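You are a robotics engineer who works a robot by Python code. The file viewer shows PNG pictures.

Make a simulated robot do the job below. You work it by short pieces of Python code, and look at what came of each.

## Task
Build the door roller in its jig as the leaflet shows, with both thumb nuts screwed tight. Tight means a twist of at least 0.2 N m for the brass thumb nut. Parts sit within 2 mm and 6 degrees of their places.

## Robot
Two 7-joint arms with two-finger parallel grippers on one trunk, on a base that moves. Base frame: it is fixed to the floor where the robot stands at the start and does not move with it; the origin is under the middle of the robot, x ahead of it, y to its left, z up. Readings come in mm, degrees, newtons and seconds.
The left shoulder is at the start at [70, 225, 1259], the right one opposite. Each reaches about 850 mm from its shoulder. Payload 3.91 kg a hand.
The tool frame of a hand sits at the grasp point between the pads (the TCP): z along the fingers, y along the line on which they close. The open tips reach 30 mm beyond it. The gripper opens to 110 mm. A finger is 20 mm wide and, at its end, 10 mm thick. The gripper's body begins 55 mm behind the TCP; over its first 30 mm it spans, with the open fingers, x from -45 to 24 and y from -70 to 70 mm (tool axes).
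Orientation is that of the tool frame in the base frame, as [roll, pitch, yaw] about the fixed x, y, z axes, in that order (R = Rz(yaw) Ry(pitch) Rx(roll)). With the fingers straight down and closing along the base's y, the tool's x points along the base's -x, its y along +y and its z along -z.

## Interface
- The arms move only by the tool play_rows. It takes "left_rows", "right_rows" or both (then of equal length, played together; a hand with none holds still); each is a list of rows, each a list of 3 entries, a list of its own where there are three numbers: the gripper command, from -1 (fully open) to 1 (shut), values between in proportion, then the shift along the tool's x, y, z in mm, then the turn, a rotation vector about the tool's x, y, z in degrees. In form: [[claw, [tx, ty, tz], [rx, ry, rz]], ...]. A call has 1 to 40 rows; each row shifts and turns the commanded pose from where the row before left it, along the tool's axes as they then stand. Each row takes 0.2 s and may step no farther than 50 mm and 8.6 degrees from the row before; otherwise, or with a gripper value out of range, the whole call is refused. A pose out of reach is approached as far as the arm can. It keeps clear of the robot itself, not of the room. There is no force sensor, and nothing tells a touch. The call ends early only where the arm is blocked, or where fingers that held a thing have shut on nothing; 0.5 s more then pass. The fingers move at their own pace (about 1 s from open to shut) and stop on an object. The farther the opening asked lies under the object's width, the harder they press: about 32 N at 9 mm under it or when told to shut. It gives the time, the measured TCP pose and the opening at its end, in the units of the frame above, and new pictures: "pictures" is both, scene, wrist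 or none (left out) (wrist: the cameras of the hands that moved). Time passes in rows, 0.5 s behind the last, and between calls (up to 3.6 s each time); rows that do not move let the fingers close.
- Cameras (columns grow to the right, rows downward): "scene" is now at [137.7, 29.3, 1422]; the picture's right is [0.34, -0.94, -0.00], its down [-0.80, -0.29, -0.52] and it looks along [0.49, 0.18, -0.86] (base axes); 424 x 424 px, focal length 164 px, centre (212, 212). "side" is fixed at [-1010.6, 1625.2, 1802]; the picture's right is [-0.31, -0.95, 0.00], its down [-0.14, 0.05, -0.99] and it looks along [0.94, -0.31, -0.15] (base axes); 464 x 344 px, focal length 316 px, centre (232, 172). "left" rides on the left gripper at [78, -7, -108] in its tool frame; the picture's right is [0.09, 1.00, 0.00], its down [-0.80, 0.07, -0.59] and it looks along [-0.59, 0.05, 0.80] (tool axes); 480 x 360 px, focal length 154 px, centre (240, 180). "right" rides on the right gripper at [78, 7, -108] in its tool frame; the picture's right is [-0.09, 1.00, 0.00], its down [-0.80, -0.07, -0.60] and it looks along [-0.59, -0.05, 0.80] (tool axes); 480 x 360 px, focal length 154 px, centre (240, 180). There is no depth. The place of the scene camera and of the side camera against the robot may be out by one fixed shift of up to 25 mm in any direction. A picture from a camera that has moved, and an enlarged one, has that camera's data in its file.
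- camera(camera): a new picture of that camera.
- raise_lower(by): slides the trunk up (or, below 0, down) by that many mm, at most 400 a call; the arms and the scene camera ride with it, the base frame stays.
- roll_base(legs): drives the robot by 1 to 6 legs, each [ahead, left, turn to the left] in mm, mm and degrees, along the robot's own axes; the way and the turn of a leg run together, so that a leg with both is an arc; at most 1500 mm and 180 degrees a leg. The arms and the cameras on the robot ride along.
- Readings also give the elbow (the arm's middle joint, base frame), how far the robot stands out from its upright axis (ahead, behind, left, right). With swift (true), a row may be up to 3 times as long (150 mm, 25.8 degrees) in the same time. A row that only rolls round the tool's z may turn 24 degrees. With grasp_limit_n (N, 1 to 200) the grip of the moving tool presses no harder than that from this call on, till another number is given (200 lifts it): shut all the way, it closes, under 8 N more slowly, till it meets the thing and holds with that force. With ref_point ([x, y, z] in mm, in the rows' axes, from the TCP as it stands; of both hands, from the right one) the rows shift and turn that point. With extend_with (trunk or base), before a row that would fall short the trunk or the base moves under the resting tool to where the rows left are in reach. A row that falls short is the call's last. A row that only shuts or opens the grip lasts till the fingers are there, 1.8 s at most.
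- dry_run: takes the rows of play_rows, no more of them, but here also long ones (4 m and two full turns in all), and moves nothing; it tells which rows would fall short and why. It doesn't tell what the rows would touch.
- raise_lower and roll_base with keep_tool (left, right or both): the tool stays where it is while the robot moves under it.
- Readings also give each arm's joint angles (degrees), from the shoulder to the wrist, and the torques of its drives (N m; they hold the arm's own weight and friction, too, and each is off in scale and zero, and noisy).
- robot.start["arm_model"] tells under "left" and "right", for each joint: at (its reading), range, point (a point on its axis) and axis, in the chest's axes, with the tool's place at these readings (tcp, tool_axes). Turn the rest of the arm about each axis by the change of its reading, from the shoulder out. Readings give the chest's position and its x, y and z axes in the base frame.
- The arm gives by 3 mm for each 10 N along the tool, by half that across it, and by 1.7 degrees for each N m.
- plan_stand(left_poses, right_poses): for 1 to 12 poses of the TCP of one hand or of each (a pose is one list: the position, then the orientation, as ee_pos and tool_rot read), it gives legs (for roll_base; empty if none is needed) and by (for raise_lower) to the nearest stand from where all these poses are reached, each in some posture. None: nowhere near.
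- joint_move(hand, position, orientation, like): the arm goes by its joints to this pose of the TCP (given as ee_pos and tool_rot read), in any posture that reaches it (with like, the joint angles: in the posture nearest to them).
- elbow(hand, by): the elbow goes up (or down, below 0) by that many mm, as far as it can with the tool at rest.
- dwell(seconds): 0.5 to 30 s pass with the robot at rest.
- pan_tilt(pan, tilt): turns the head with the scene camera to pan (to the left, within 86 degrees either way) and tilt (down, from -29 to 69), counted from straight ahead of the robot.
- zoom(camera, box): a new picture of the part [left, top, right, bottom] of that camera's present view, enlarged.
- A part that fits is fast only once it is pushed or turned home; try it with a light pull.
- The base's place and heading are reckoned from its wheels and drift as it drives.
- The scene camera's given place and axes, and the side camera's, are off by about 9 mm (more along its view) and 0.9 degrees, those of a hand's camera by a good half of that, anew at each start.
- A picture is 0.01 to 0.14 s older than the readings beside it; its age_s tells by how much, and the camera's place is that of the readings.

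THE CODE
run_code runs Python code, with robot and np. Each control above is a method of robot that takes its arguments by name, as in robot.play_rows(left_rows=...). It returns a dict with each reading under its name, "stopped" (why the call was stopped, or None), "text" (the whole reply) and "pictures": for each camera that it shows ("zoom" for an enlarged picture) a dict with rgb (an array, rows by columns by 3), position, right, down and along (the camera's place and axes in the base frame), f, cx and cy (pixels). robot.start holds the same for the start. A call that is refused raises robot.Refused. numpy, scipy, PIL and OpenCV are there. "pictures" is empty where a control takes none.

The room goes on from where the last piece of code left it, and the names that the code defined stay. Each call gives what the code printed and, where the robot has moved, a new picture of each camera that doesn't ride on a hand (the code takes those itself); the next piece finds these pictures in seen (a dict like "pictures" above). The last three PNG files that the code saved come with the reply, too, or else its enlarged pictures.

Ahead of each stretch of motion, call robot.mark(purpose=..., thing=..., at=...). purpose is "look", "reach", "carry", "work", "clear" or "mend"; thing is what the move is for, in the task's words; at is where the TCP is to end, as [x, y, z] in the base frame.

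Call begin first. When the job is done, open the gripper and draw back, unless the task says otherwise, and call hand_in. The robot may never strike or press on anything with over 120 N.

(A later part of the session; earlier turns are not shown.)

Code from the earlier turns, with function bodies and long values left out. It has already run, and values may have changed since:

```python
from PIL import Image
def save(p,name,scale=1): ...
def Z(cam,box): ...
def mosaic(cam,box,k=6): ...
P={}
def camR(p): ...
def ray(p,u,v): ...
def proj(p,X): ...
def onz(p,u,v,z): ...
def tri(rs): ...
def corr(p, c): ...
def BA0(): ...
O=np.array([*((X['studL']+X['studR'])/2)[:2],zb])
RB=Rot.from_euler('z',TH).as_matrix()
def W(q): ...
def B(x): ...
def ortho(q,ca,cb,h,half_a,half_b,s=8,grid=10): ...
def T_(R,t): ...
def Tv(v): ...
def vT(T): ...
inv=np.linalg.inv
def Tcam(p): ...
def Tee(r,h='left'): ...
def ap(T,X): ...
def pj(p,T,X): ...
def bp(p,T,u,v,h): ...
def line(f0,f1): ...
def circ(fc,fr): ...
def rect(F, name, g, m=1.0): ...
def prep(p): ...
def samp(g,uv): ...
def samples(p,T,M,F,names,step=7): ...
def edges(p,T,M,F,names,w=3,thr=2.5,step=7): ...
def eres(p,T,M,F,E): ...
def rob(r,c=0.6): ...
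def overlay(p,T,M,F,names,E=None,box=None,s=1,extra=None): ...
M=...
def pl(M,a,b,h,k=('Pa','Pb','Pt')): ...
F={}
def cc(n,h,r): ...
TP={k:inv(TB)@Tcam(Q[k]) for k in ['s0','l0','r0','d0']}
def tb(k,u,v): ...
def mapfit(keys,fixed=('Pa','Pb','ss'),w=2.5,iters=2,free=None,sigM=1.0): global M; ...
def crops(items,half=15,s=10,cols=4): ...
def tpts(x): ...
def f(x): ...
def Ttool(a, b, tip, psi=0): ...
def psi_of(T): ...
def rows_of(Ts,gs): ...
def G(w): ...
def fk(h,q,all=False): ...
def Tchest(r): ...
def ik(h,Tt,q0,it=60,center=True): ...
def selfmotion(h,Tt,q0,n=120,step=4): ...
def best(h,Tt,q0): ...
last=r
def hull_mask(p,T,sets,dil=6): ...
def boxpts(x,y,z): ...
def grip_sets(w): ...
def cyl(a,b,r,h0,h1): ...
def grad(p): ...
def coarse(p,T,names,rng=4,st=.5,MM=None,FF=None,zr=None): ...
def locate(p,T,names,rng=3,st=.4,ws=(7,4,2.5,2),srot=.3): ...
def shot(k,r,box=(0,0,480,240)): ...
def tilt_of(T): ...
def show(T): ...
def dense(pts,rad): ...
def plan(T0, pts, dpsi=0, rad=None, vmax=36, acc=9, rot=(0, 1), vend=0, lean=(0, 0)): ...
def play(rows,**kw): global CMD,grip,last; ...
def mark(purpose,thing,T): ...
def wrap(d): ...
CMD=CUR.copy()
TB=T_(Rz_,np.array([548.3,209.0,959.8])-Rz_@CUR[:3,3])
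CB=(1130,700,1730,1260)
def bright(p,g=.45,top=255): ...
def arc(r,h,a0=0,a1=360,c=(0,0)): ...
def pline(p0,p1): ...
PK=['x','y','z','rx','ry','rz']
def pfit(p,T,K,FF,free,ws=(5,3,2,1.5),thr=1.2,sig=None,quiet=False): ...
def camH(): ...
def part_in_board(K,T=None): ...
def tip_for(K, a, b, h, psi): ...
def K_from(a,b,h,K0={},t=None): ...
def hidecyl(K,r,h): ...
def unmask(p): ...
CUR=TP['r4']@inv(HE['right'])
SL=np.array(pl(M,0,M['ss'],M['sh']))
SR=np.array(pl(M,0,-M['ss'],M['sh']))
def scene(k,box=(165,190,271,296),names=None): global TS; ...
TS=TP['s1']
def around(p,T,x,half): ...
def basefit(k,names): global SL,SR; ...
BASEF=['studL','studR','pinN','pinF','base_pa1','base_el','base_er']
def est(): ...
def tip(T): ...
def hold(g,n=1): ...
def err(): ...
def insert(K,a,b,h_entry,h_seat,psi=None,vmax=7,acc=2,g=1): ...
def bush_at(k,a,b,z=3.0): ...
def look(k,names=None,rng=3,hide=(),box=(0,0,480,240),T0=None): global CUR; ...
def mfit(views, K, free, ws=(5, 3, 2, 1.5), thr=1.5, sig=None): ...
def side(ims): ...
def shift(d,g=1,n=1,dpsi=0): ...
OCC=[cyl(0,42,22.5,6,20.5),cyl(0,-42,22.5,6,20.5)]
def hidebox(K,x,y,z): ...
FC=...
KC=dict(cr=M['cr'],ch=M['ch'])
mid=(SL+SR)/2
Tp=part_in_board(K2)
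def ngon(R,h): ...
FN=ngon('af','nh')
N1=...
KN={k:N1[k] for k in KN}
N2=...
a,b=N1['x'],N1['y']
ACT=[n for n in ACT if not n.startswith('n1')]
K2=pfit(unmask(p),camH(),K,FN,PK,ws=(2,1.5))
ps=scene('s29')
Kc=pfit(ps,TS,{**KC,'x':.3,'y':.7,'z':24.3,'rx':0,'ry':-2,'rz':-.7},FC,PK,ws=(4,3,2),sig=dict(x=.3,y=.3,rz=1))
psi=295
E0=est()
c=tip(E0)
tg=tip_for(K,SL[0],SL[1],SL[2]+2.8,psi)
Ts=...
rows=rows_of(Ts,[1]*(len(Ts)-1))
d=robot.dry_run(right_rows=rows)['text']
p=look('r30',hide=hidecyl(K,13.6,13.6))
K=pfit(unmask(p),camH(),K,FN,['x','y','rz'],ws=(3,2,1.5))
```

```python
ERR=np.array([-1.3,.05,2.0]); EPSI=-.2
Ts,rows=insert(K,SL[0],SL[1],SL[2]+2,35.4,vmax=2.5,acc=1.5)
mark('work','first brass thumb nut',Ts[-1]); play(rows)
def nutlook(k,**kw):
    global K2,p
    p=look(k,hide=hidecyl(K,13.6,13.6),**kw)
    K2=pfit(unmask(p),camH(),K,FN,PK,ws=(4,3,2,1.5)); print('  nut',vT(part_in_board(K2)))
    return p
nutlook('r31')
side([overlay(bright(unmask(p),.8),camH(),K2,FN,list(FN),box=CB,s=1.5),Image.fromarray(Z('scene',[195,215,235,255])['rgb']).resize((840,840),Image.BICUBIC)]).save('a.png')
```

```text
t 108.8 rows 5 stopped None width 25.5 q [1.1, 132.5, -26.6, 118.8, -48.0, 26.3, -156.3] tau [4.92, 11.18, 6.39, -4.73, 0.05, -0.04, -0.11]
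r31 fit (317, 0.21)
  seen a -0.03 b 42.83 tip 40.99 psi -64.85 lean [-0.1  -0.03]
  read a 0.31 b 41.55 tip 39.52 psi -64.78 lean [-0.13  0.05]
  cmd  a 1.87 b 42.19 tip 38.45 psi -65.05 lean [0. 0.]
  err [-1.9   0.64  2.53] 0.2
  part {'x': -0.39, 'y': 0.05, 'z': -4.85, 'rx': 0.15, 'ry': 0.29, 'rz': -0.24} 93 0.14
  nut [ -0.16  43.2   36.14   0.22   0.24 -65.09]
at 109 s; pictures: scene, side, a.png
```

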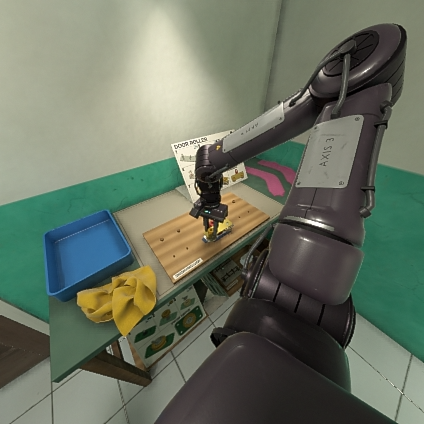

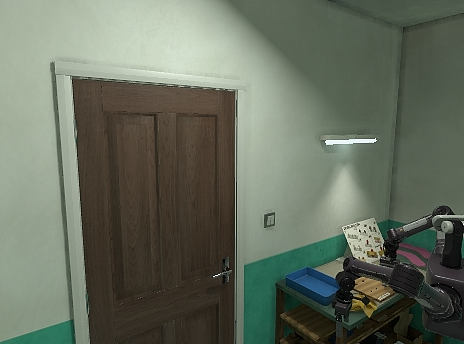

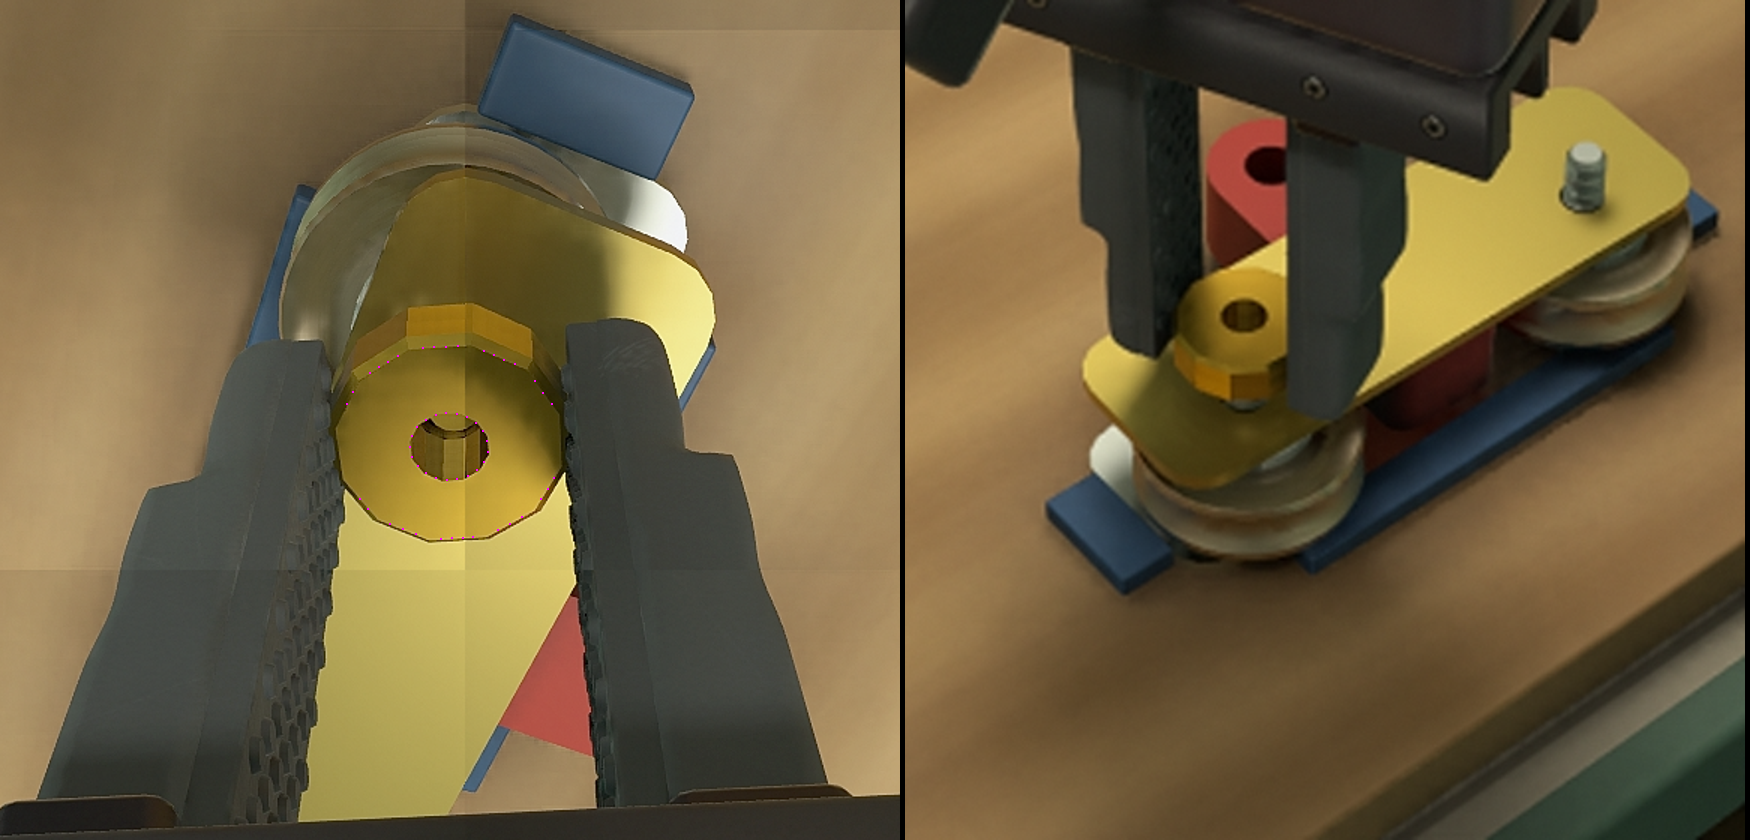

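```python
play(shift([.1,-.25,-3],n=2)); nutlook('r32')
def two(box=(195,215,235,255)): side([overlay(bright(unmask(p),.8),camH(),K2,FN,list(FN),box=CB,s=1.2),Image.fromarray(Z('scene',box)['rgb']).resize((672,672),Image.BICUBIC)]).save('a.png')
two()
```

```text
t 109.8 rows 2 stopped None width 25.5 q [1.0, 132.3, -26.7, 118.8, -47.8, 25.9, -156.4] tau [5.86, 10.76, 5.55, -5.06, -0.1, 0.07, -0.08]
r32 fit (316, 0.28)
  seen a 0.02 b 42.28 tip 38.89 psi -64.87 lean [-0.07  0.01]
  read a -0.10 b 41.67 tip 38.82 psi -64.78 lean [0. 0.]
  cmd  a 1.97 b 41.94 tip 35.45 psi -65.05 lean [0. 0.]
  err [-1.95  0.34  3.44] 0.18
  part {'x': -0.35, 'y': 0.04, 'z': -4.92, 'rx': 0.11, 'ry': 0.29, 'rz': -0.22} 93 0.14
  nut [ -0.1   42.62  33.97   0.23   0.25 -65.09]
at 115 s; pictures: scene, side, a.png
```

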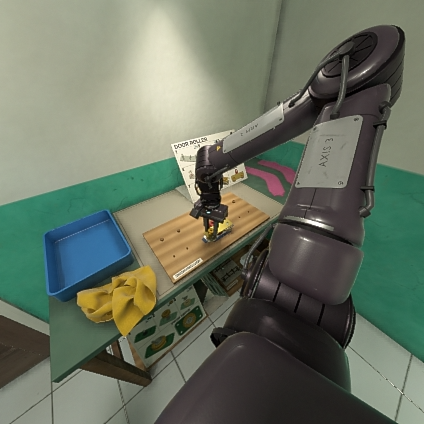

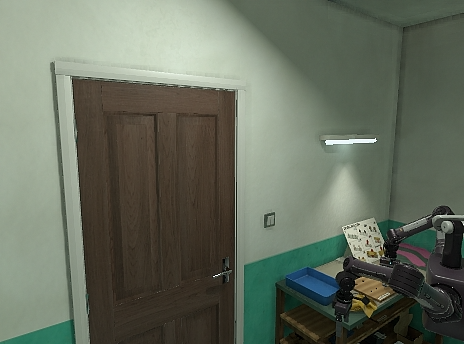

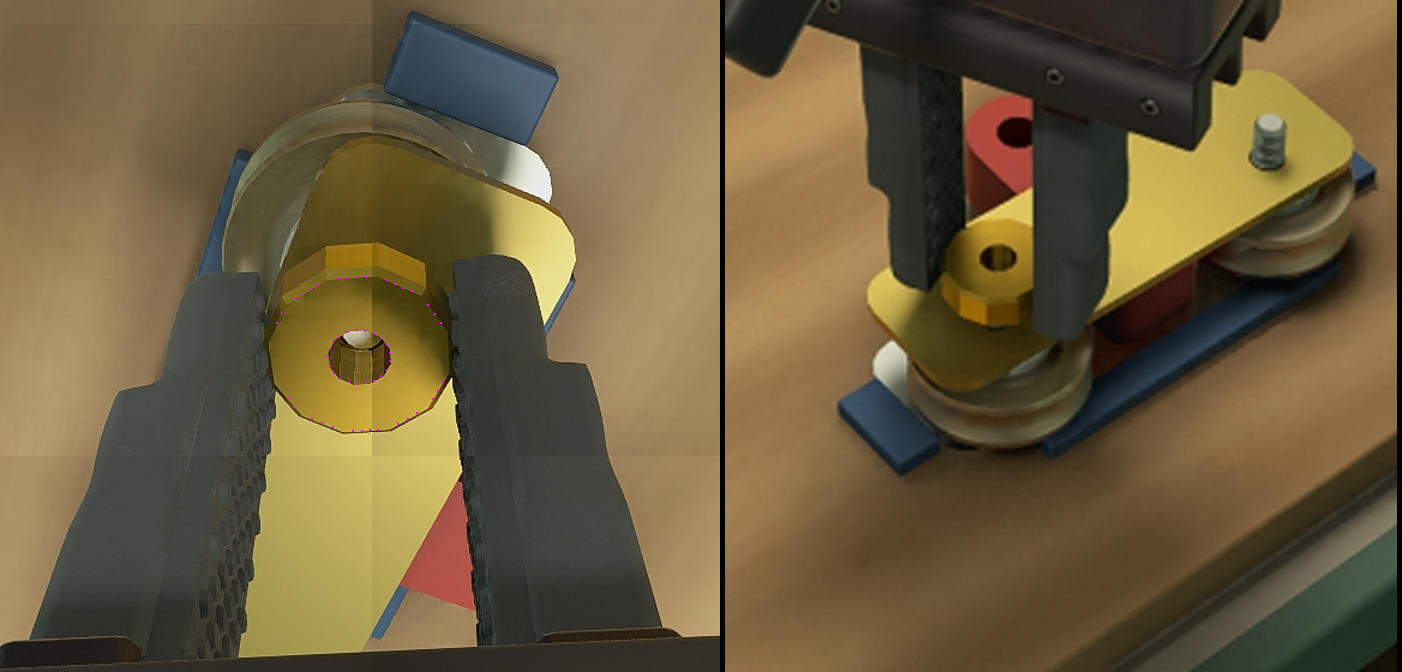

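```python
def roll(deg,g,dz=0,d=(0,0),step=24):
    # deg > 0: clockwise seen from above; the first row also carries the small shift
    sg=np.sign(deg); a=abs(deg); first=min(8,a); rows=shift([d[0],d[1],dz],g,1,-sg*first); a-=first
    if a>0:
        lastr=min(10,a); a-=lastr; n=int(np.ceil(a/step-1e-9))
        rows+=[[float(g),[0,0,0],[0,0,float(sg*a/n)]] for _ in range(n)]+[[float(g),[0,0,0],[0,0,float(sg*lastr)]]]
    return rows
rows=roll(306,1,-2.0); print(robot.dry_run(right_rows=rows)['text'])
mark('work','first brass thumb nut',CUR); play(rows); nutlook('r33'); two()
```

```text
every row is in reach
t 117.7 rows 14 stopped None width 25.5 q [14.3, 114.3, -25.1, 116.0, -71.0, 16.8, 142.4] tau [5.08, 11.85, 7.48, -3.52, -0.11, -0.08, -0.07]
r33 fit (463, 0.15)
  seen a 0.61 b 42.23 tip 35.92 psi -11.07 lean [ 0.09 -0.1 ]
  read a 0.52 b 41.95 tip 35.32 psi -10.98 lean [-0.02 -0.1 ]
  cmd  a 1.97 b 41.94 tip 33.45 psi -11.05 lean [0. 0.]
  err [-1.36  0.29  2.47] -0.02
  part {'x': 0.65, 'y': -0.04, 'z': -5.68, 'rx': -0.08, 'ry': -1.53, 'rz': 0.76} 92 0.33
  nut [  1.25  42.06  30.25  -0.31  -1.62 -10.31]
at 118 s; pictures: scene, side, a.png
```

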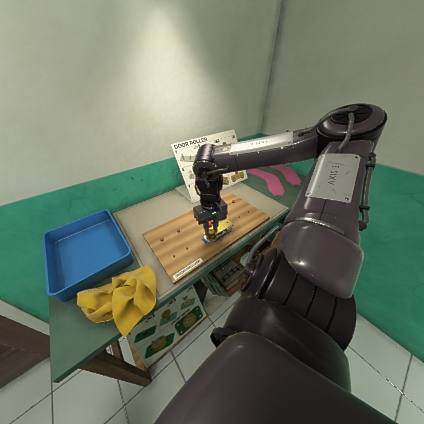

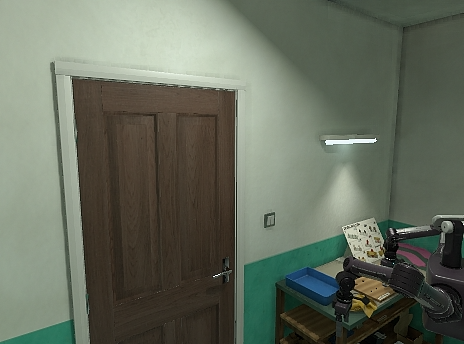

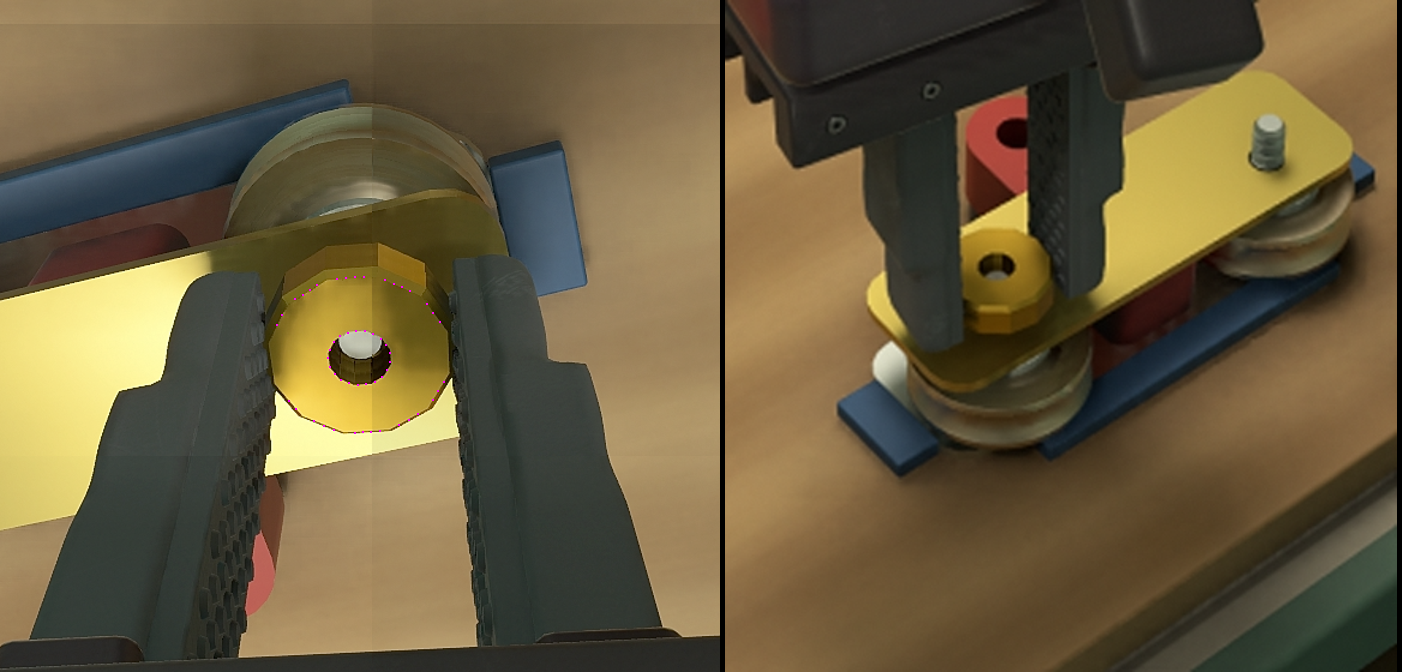

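```python
rows=hold(G(38))+roll(-300,G(38)); play(rows)
p=look('r34'); ps=scene('s34')
def freenut(k,ks,a,b,z,rz):
    pp=unmask(P[k]); q=dict(P[ks]); q['mask']=hull_mask(q,inv(CUR)@TP[ks],grip_sets(P[k]['r']['right_width']),2)
    return mfit([(pp,TP[k],FN),(q,TP[ks],FN)],{**KN,'x':a,'y':b,'z':z,'rx':0,'ry':0,'rz':rz},['x','y','z','rz'],ws=(4,3,2,1.5))
Kn=freenut('r34','s34',SL[0],SL[1],30.8,psi_of(CUR))
side([overlay(bright(unmask(p),.8),TP['r34'],Kn,FN,list(FN),box=CB,s=1.2),overlay(ps,TS,Kn,FN,list(FN),box=around(ps,TS,(0,42,40),60),s=5.6)]).save('a.png')
```

```text
t 121.5 rows 15 stopped None width 38.3 q [-1.1, 134.3, -27.2, 118.9, -44.3, 26.5, -149.0] tau [5.55, 11.31, 5.31, -4.36, -0.01, 0.09, 0.06]
r34 fit (279, 0.15)
  seen a 0.52 b 42.98 tip 35.78 psi -70.96 lean [-0.1  0. ]
  read a 0.33 b 42.60 tip 35.12 psi -70.78 lean [-0.13  0.06]
  cmd  a 1.97 b 41.94 tip 33.45 psi -71.05 lean [0. 0.]
  err [-1.45  1.04  2.33] 0.09
s34 (365, 0.12)
  part {'x': 0.44, 'y': 42.3, 'z': 30.7, 'rz': -71.24} 142 0.19
at 122 s; pictures: scene, side, a.png
```

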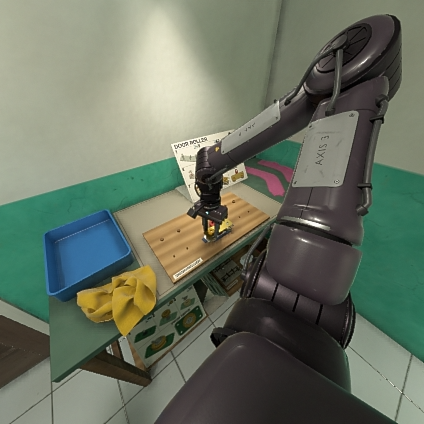

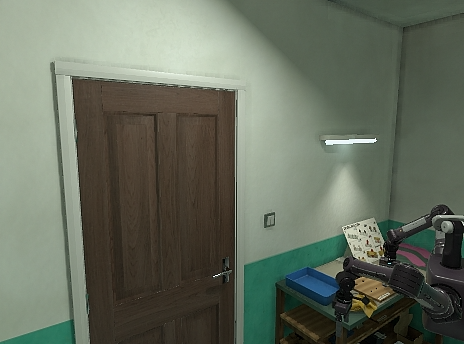

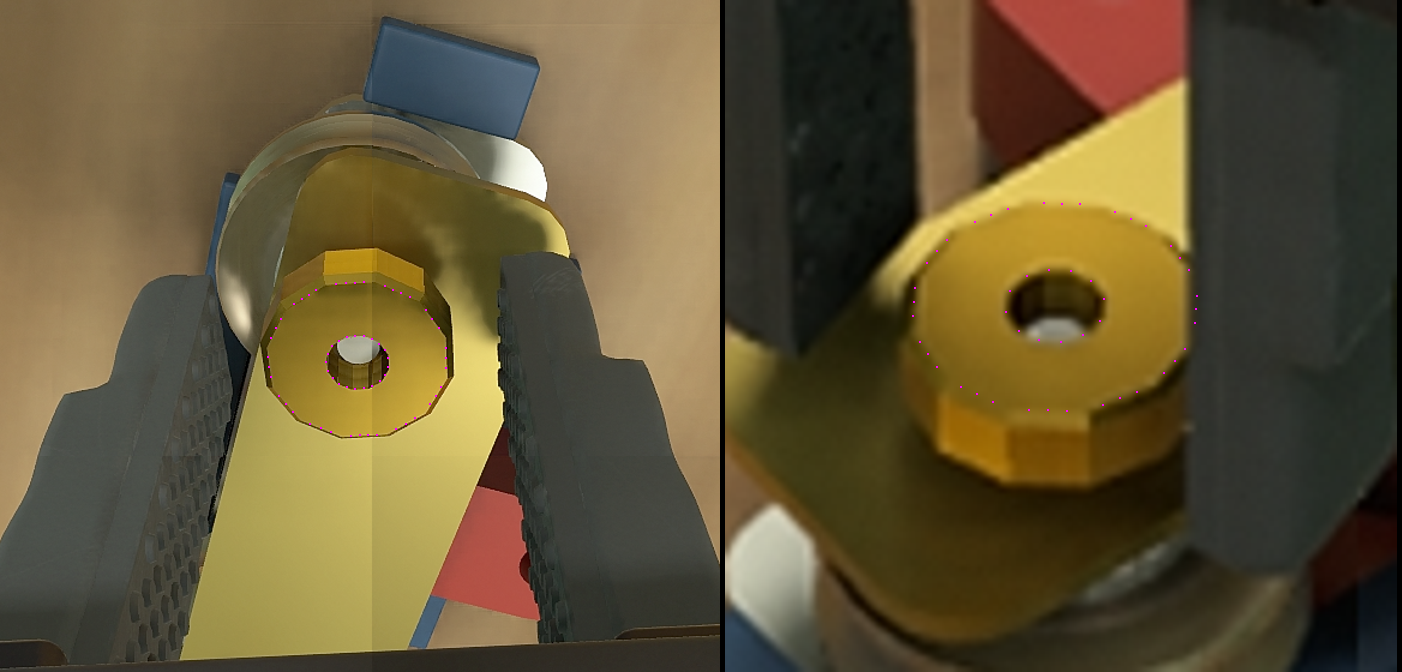

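```python
rows=hold(1)+roll(210,1,-2.3,(0,-.3)); play(rows)
def nutlook(k,**kw):
    global K2,p
    p=look(k,hide=hidecyl(K,13.6,13.6),**kw)
    K2=pfit(unmask(p),camH(),K,FN,['x','y','rz'],ws=(5,3,2,1.5)); print('  nut',vT(part_in_board(K2)))
    return p
K=K_from(Kn['x'],Kn['y'],Kn['z'],KN); K['y']=0
nutlook('r35'); two()
```

```text
t 124.6 rows 11 stopped None width 25.3 q [13.2, 115.9, -25.6, 116.3, -68.6, 17.6, 52.8] tau [3.01, 10.74, 6.26, -3.36, -0.18, 0.03, -0.05]
r35 fit (502, 0.26)
  seen a 0.45 b 42.04 tip 35.29 psi 78.75 lean [0.21 0.13]
  read a 1.94 b 41.84 tip 35.72 psi 78.82 lean [0.25 0.26]
  cmd  a 1.97 b 41.64 tip 31.15 psi 78.95 lean [0. 0.]
  err [-1.52  0.4   4.14] -0.2
  part {'x': 0.44, 'y': -0.01, 'rz': 0.01} 92 0.25
  nut [ 0.56 42.48 30.21 -0.04 -0.27 78.76]
at 125 s; pictures: scene, side, a.png
```

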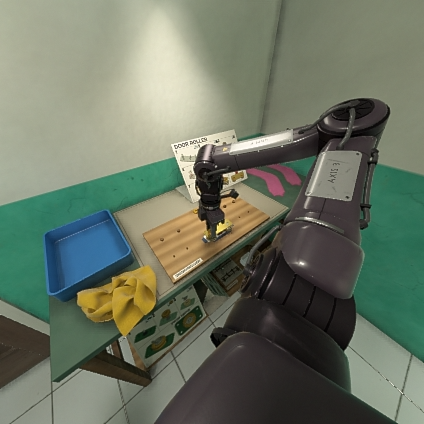

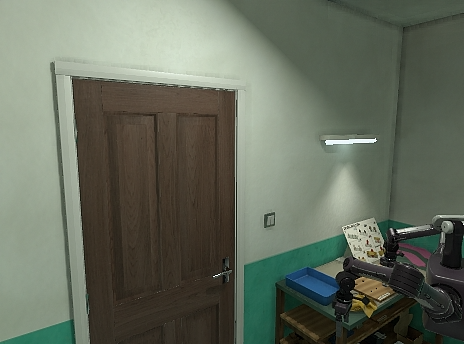

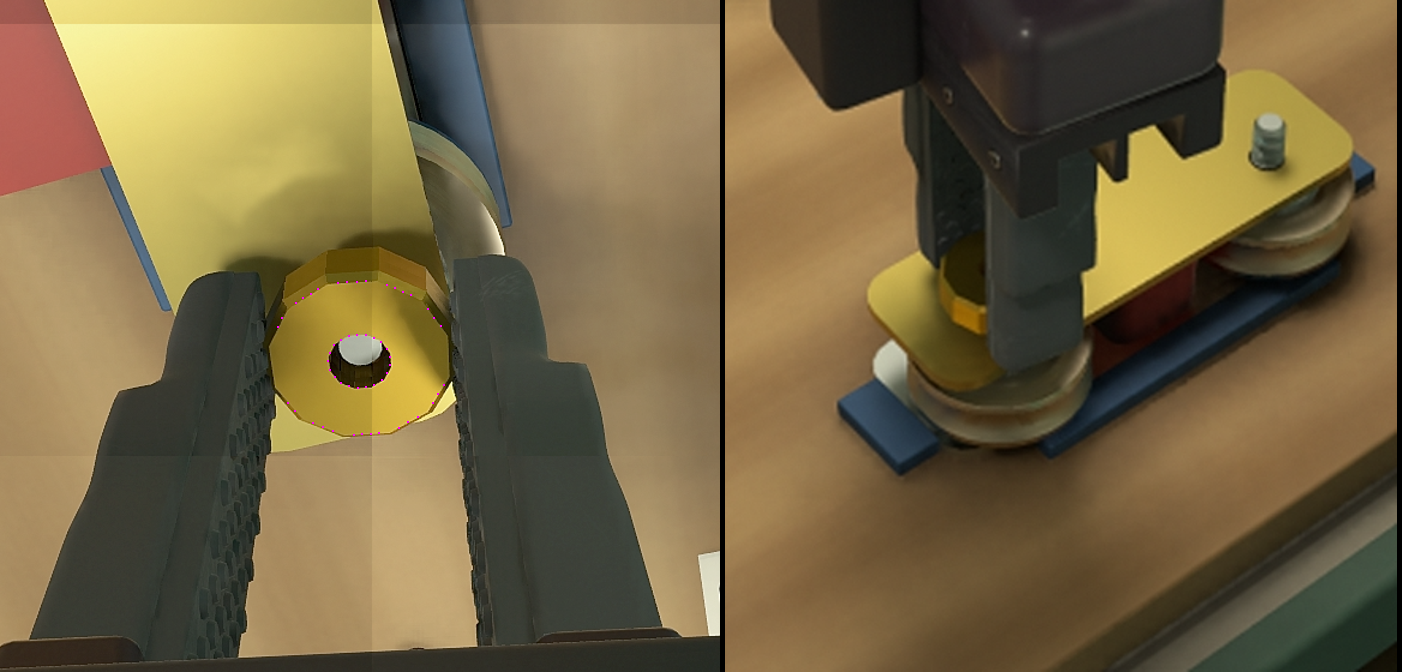

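```python
def depth(k,K2):
    # height of the stud's tip in the nut's own frame, seen through its bore
    FF={'s':arc(M['sr'],'hs',-60,60)}; q=unmask(P[k]); g=prep(q); hs=np.arange(4,14,.05); sc=[]
    for h in hs:
        t=np.linspace(0,1,25); KK={**K2,'hs':h}
        a=samp(g,pj(q,camH(),arc(M['sr']-.2,'hs',-60,60)['fn'](KK,t))); b=samp(g,pj(q,camH(),arc(M['sr']+.2,'hs',-60,60)['fn'](KK,t))); sc.append((a-b)[:,2].mean())
    h=hs[np.argmax(sc)]; print('  stud tip in nut %.2f -> nut bottom %.2f'%(h,M['sh']-h)); return h
depth('r35',K2)
Kt=pfit(unmask(P['r33']),camH(),{**K,'x':-.2,'z':-5.05},FN,['x','y','rz'],ws=(3,2,1.5)); depth('r33',Kt)
play(roll(90,1))
rows=hold(G(38))+roll(-300,G(38),1.3)+hold(1)+roll(300,1,-1.05); play(rows)
K['z']=-4.85; nutlook('r36'); depth('r36',K2); two()
```

```text
stud tip in nut 9.40 -> nut bottom 29.98
  part {'x': -0.18, 'y': 0.01, 'rz': -0.74} 92 0.24
  stud tip in nut 8.65 -> nut bottom 30.73
t 126.2 rows 5 stopped None width 25.3 q [13.7, 114.3, -24.9, 115.9, -70.6, 16.8, 142.7] tau [2.95, 10.07, 6.06, -2.5, -0.1, 0.05, 0.01]
t 134.0 rows 30 stopped None width 25.3 q [14.0, 113.6, -24.8, 115.6, -71.4, 16.5, 142.2] tau [4.93, 11.22, 9.23, -3.66, 0.32, -0.01, 0.01]
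r36 fit (469, 0.13)
  seen a 0.92 b 41.91 tip 33.52 psi -11.17 lean [-0.02 -0.09]
  read a 0.97 b 40.91 tip 32.22 psi -11.08 lean [-0.1   0.02]
  cmd  a 1.97 b 41.64 tip 31.40 psi -11.05 lean [0. 0.]
  err [-1.05  0.27  2.12] -0.12
  part {'x': -0.35, 'y': -0.01, 'rz': -0.72} 89 0.17
  nut [  0.58  41.96  28.67  -0.09   0.01 -11.88]
  stud tip in nut 10.80 -> nut bottom 28.58
at 134 s; pictures: scene, side, a.png
```

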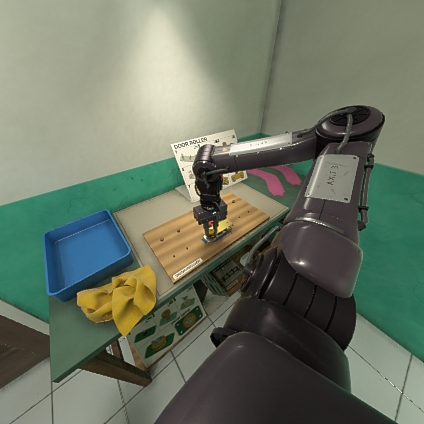

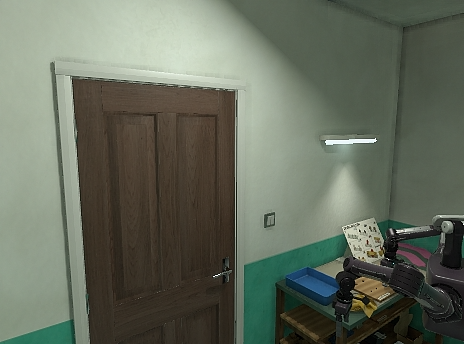

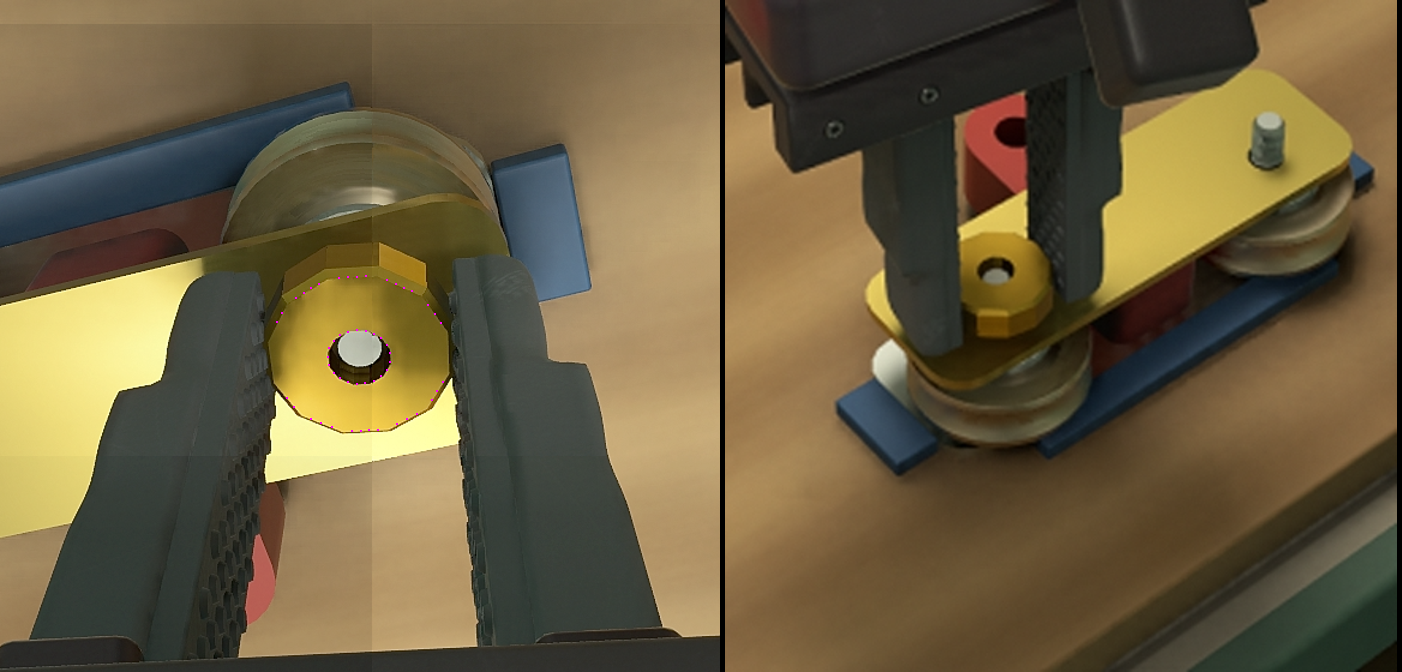

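```python
rows=hold(G(38))+roll(-300,G(38))+hold(1)+roll(300,1,-1.1); play(rows)
nutlook('r37'); depth('r37',K2); two()
```

```text
t 141.6 rows 30 stopped None width 25.3 q [15.4, 112.9, -25.7, 115.6, -72.1, 15.9, 142.0] tau [4.58, 10.78, 7.24, -3.2, -0.14, -0.16, -0.01]
r37 fit (457, 0.13)
  seen a 0.68 b 42.05 tip 32.83 psi -11.12 lean [ 0.14 -0.06]
  read a 1.55 b 40.26 tip 30.92 psi -11.08 lean [0.02 0.1 ]
  cmd  a 1.97 b 41.64 tip 30.30 psi -11.05 lean [0. 0.]
  err [-1.29  0.41  2.53] -0.07
  part {'x': -0.4, 'y': 0.03, 'rz': -0.25} 89 0.24
  nut [  0.31  42.15  27.98  -0.05  -0.14 -11.37]
  stud tip in nut 11.80 -> nut bottom 27.58
at 142 s; pictures: scene, side, a.png
```

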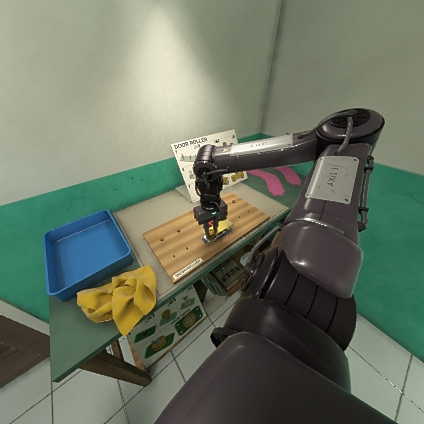

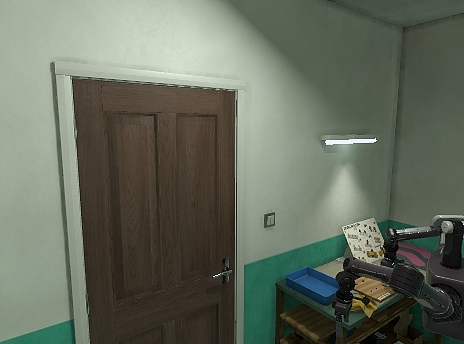

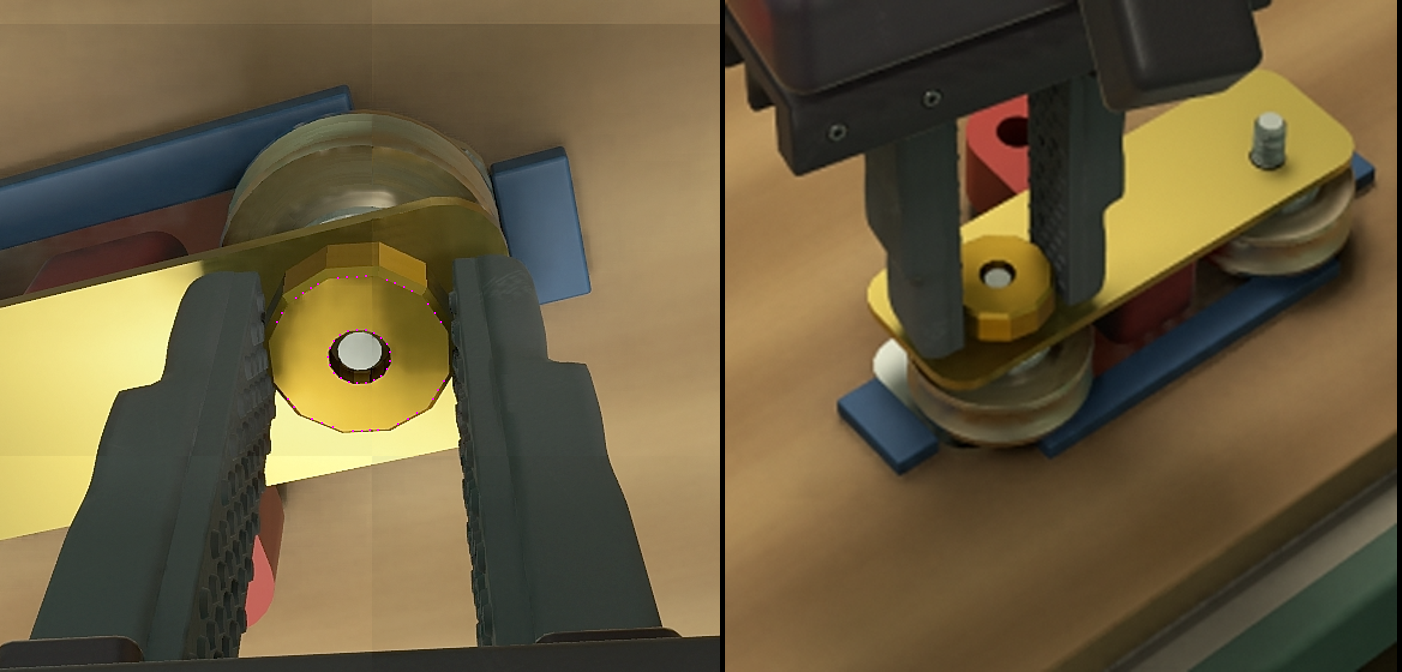

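```python
def lag(): return wrap(psi_of(inv(TB)@Tee(last,'right'))-psi_of(CMD))
def snug(maxdeg,step=15,lim=.12):
    done=0
    while done<maxdeg:
        t=last['right_joint torques'][6]; print('   turned',done,'tau7',t,'lag %.2f'%lag())
        if t>lim or lag()>.6 or last['right_width']>26 or last['stopped']: break
        play([[1,[0,0,0],[0,0,step]]]); done+=step
    return done
rows=hold(G(38))+roll(-300,G(38))+hold(1)+roll(60,1,-.5); play(rows)
done=60+snug(240)
nutlook('r38'); depth('r38',K2); two(); print(done)
```

```text
t 147.2 rows 20 stopped None width 25.3 q [2.6, 127.4, -25.5, 117.9, -53.1, 23.2, -92.0] tau [4.75, 10.31, 6.74, -4.11, 0.33, -0.02, -0.01]
   turned 0 tau7 -0.01 lag 0.07
t 147.7 rows 1 stopped None width 25.3 q [3.9, 125.5, -25.2, 117.6, -55.8, 22.4, -78.0] tau [4.9, 10.96, 6.04, -3.42, 0.15, -0.1, -0.13]
   turned 15 tau7 -0.13 lag -0.03
t 148.3 rows 1 stopped None width 25.3 q [5.1, 123.5, -24.7, 117.2, -58.4, 21.6, -63.9] tau [5.83, 11.08, 6.89, -4.26, 0.43, -0.08, -0.07]
   turned 30 tau7 -0.07 lag 0.07
t 148.9 rows 1 stopped None width 25.3 q [6.6, 121.7, -24.7, 116.9, -60.8, 20.8, -49.8] tau [5.14, 11.59, 6.81, -3.89, -0.11, -0.14, -0.05]
   turned 45 tau7 -0.05 lag 0.07
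t 149.4 rows 1 stopped None width 25.3 q [7.9, 119.9, -24.4, 116.6, -63.2, 19.9, -35.4] tau [5.78, 11.25, 7.87, -3.76, 0.37, -0.22, 0.01]
   turned 60 tau7 0.01 lag -0.03
t 149.9 rows 1 stopped None width 25.3 q [9.7, 118.2, -24.7, 116.4, -65.2, 19.0, -21.2] tau [4.47, 11.79, 8.05, -4.13, -0.07, -0.16, -0.09]
   turned 75 tau7 -0.09 lag -0.03
t 150.5 rows 1 stopped None width 25.3 q [11.2, 116.6, -25.0, 116.1, -67.2, 18.2, -7.0] tau [5.47, 11.9, 7.68, -3.87, 0.04, -0.31, -0.04]
   turned 90 tau7 -0.04 lag 0.07
t 151.3 rows 1 stopped None width 25.3 q [12.6, 115.1, -25.0, 116.1, -69.1, 17.0, 7.6] tau [5.38, 12.16, 7.86, -4.13, 0.31, -0.11, -0.08]
   turned 105 tau7 -0.08 lag 0.17
t 151.9 rows 1 stopped None width 25.3 q [14.6, 113.9, -25.9, 115.9, -70.5, 16.4, 22.1] tau [5.21, 11.58, 7.48, -3.94, -0.12, -0.22, -0.03]
   turned 120 tau7 -0.03 lag -0.03
t 152.6 rows 1 stopped None width 25.3 q [13.2, 115.4, -25.7, 116.2, -68.7, 17.2, 37.7] tau [5.04, 12.57, 7.34, -3.23, -0.02, -0.27, 0.01]
   turned 135 tau7 0.01 lag 0.07
t 153.3 rows 1 stopped None width 25.3 q [14.8, 114.0, -26.1, 116.0, -70.5, 16.3, 52.2] tau [5.02, 12.51, 7.48, -3.29, -0.04, -0.22, 0.0]
   turned 150 tau7 0.0 lag -0.03
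t 153.8 rows 1 stopped None width 25.3 q [13.2, 115.9, -26.0, 116.5, -68.0, 17.2, 67.7] tau [5.05, 10.96, 6.83, -3.24, 0.0, -0.21, 0.03]
   turned 165 tau7 0.03 lag 0.27
t 154.5 rows 1 stopped None width 25.3 q [14.4, 114.3, -25.9, 116.2, -70.2, 16.3, 82.3] tau [3.84, 11.21, 7.35, -3.92, -0.14, -0.11, -0.05]
   turned 180 tau7 -0.05 lag 0.17
t 155.2 rows 1 stopped None width 25.4 q [12.6, 115.5, -25.2, 116.2, -68.7, 17.3, 97.4] tau [4.92, 11.9, 7.33, -4.04, 0.02, -0.14, 0.17]
   turned 195 tau7 0.17 lag 0.47
r38 fit (428, 0.1)
  seen a -0.19 b 42.26 tip 32.28 psi 34.38 lean [ 0.08 -0.03]
  read a 0.47 b 41.24 tip 31.92 psi 34.42 lean [-0.08 -0.06]
  cmd  a 1.97 b 41.64 tip 29.80 psi 33.95 lean [0. 0.]
  err [-2.16  0.62  2.47] 0.43
  part {'x': -0.22, 'y': 0.07, 'rz': 1.09} 90 0.25
  nut [-0.4  42.19 27.43 -0.05 -0.07 35.47]
  stud tip in nut 12.80 -> nut bottom 26.58
255
at 155 s; pictures: scene, side, a.png
```

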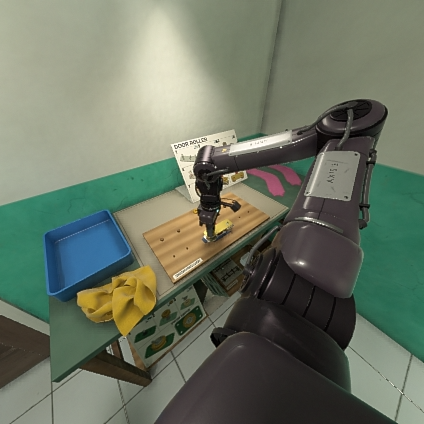

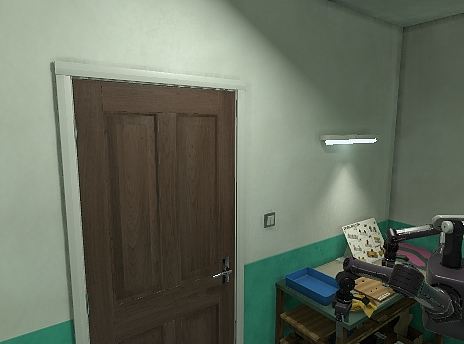

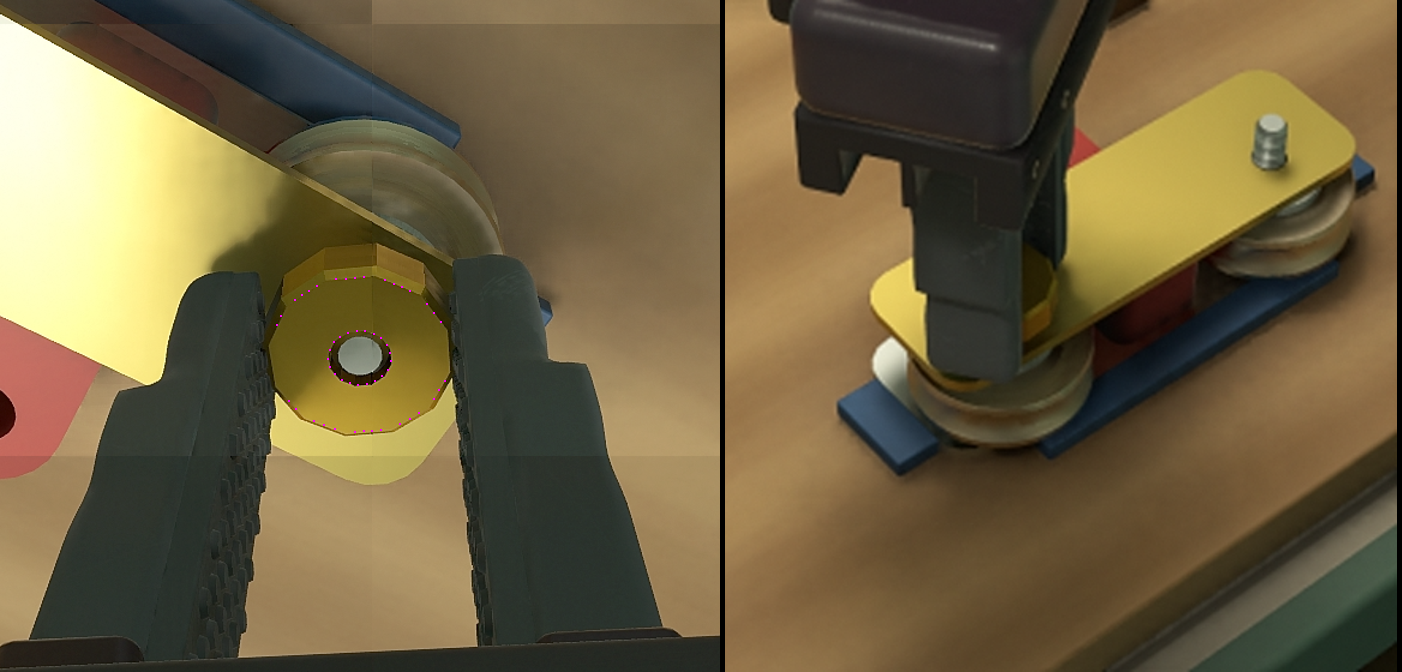

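```python
def tighten(maxdeg,step=5,lim=.34,laglim=.85):
    done=0
    while done<maxdeg:
        play([[1,[0,0,0],[0,0,step]]]); done+=step
        t=last['right_joint torques'][6]; print('   turned',done,'tau7',t,'lag %.2f'%lag())
        if t>lim or lag()>laglim or last['right_width']>26.1 or last['stopped']: break
    return done
tighten(25)
K['rz']=2; nutlook('r39'); depth('r39',K2); two()
```

```text
t 155.7 rows 1 stopped None width 25.4 q [12.9, 114.9, -25.1, 115.9, -69.5, 17.2, 101.8] tau [4.72, 12.05, 8.67, -4.61, -0.04, -0.45, 0.27]
   turned 5 tau7 0.27 lag 0.67
t 156.3 rows 1 stopped None width 25.5 q [13.5, 114.5, -25.3, 115.9, -70.0, 16.8, 106.5] tau [4.93, 12.87, 7.5, -4.21, -0.1, -0.7, 0.33]
   turned 10 tau7 0.33 lag 0.87
r39 fit (429, 0.12)
  seen a 0.07 b 42.37 tip 32.30 psi 24.89 lean [-0.07  0.02]
  read a 0.73 b 41.31 tip 31.92 psi 24.82 lean [-0.  0.]
  cmd  a 1.97 b 41.64 tip 29.80 psi 23.95 lean [0. 0.]
  err [-1.9   0.73  2.5 ] 0.94
  part {'x': -0.09, 'y': 0.3, 'rz': 4.25} 54 0.64
  nut [-0.15 42.61 27.45  0.04  0.07 29.14]
  stud tip in nut 12.10 -> nut bottom 27.28
at 156 s; pictures: scene, side, a.png
```

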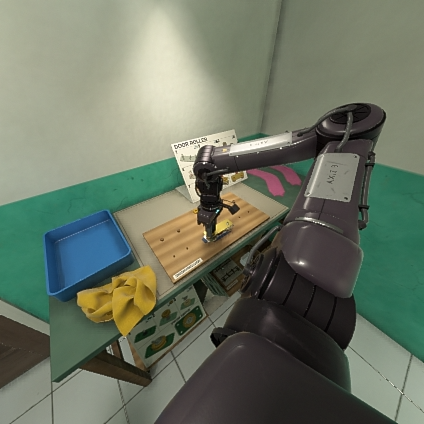

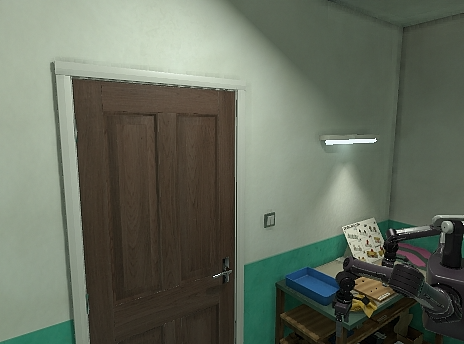

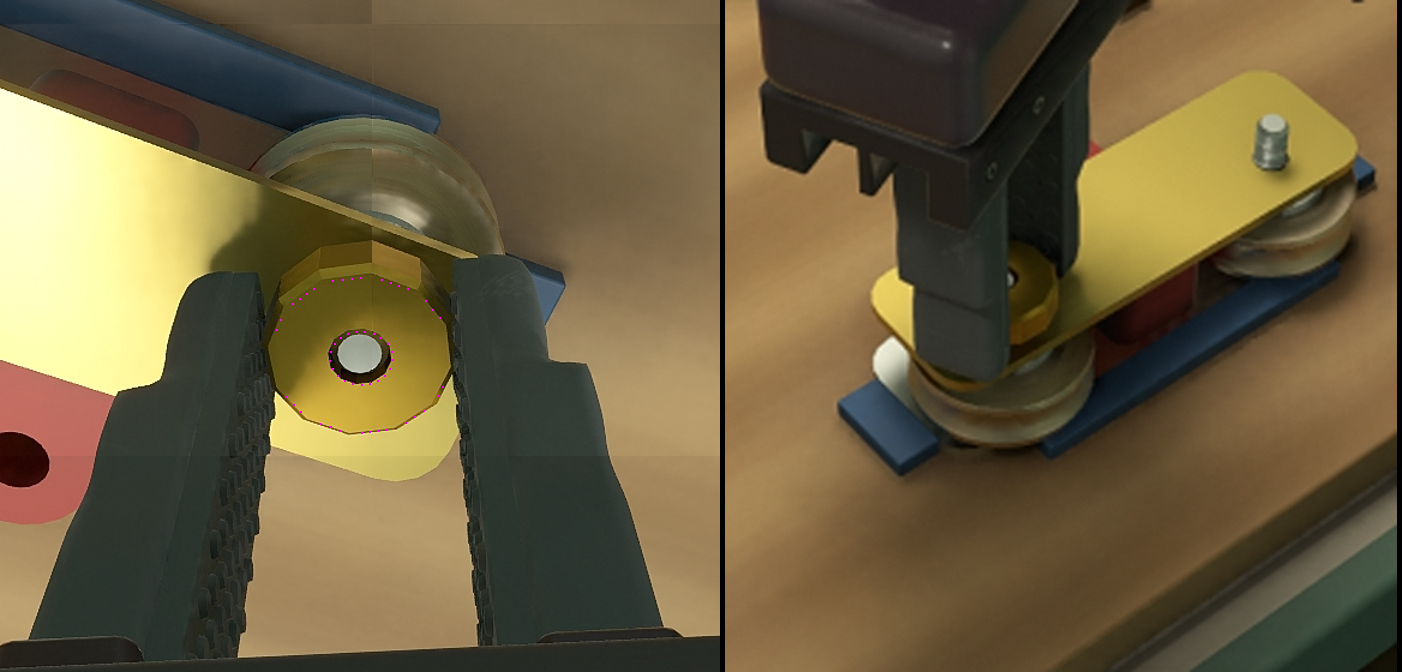

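```python
mark('clear','first brass thumb nut',CUR); play(hold(G(40)))
OCC.append(cyl(0,42,14,27,41))
ERR=np.array([-1.2,.8,2.1]); EPSI=0
E0=est(); c=tip(E0); a,b=N2['x'],N2['y']; psi=90+N2['rz']
Ts=plan(E0,[(c[0],c[1],62),(a,b,50),(a,b,5.2)],dpsi=wrap(psi-psi_of(E0)),rad=[(15,30),(50,28)],rot=(.06,.9),acc=7)
rows=rows_of(Ts,[G(40)]*(len(Ts)-1))+hold(1); d=robot.dry_run(right_rows=rows)['text']; print(d,len(rows)); assert d.startswith('every')
mark('reach','second brass thumb nut',Ts[-1]); play(rows)
ACT=[n for n in ACT if not n.startswith('n2')]
p=look('r40')
K=K_from(a,b,0,KN); print({n:round(float(K[n]),2) for n in PK}); K['y']=0
K=pfit(unmask(p),camH(),K,FN,['x','y','rz'],ws=(3,2,1.5)); K2=pfit(unmask(p),camH(),K,FN,PK,ws=(2,1.5))
overlay(bright(p,.8),camH(),K,FN,list(FN),box=CB,s=1.2).save('a.png')
ps=scene('s40')
Kc=pfit(ps,TS,Kc,{n:FC[n] for n in FC if n!='hl'},PK,ws=(4,3,2),sig=dict(x=.5,y=.5,z=.5,rz=1))
Kn=pfit(ps,TS,{**KN,'x':0,'y':42.3,'z':27,'rx':0,'ry':0,'rz':0},FN,['x','y','z','rz'],ws=(3,2,1.5),sig=dict(y=.2))
FT={'s':arc(M['sr'],0)}
Ks=pfit(ps,TS,dict(x=SR[0],y=SR[1],z=SR[2],rx=0,ry=0,rz=0),FT,['x','y','z'],ws=(2.5,2,1.5),sig=dict(y=.2))
im=overlay(ps,TS,Kc,FC,list(FC),box=around(ps,TS,(10,0,20),130),s=4,extra=np.vstack([FT['s']['fn'](Ks,np.linspace(0,1,12)),FN['i']['fn'](Kn,np.linspace(0,1,12))])); im.save('b.png')
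```

```text
t 157.2 rows 1 stopped None width 40.3 q [13.3, 114.3, -25.0, 115.7, -70.3, 16.8, 107.4] tau [4.48, 11.48, 7.87, -2.91, -0.14, -0.08, 0.05]
every row is in reach 19
t 161.8 rows 19 stopped None width 25.3 q [-44.6, 132.5, -0.9, 73.4, -43.5, 41.5, 27.0] tau [12.8, 8.71, 4.45, -6.71, -0.03, -0.15, -0.04]
r40 fit (354, 0.24)
  seen a 170.08 b 0.30 tip 4.77 psi 103.47 lean [-0.22  0.08]
  read a 171.04 b -0.46 tip 4.22 psi 103.52 lean [-0.07 -0.12]
  cmd  a 170.80 b -0.60 tip 3.10 psi 103.42 lean [0. 0.]
  err [-0.72  0.9   1.67] 0.06
{'x': 0.0, 'y': 0.48, 'z': -4.77, 'rx': 0.0, 'ry': 0.0, 'rz': 0.0}
  part {'x': -0.13, 'y': 0.0, 'rz': -0.5} 90 0.11
  part {'x': -0.3, 'y': -0.01, 'z': -4.55, 'rx': -0.1, 'ry': 0.15, 'rz': -0.55} 90 0.07
s40 (359, 0.12)
  part {'x': -0.47, 'y': -0.04, 'z': 23.65, 'rx': -0.11, 'ry': -1.86, 'rz': -0.92} 111 0.07
  part {'x': -0.76, 'y': 42.34, 'z': 27.16, 'rz': -1.02} 48 0.28
  part {'x': -1.67, 'y': -41.37, 'z': 39.82} 12 0.08
at 162 s; pictures: scene, side, a.png, b.png
```

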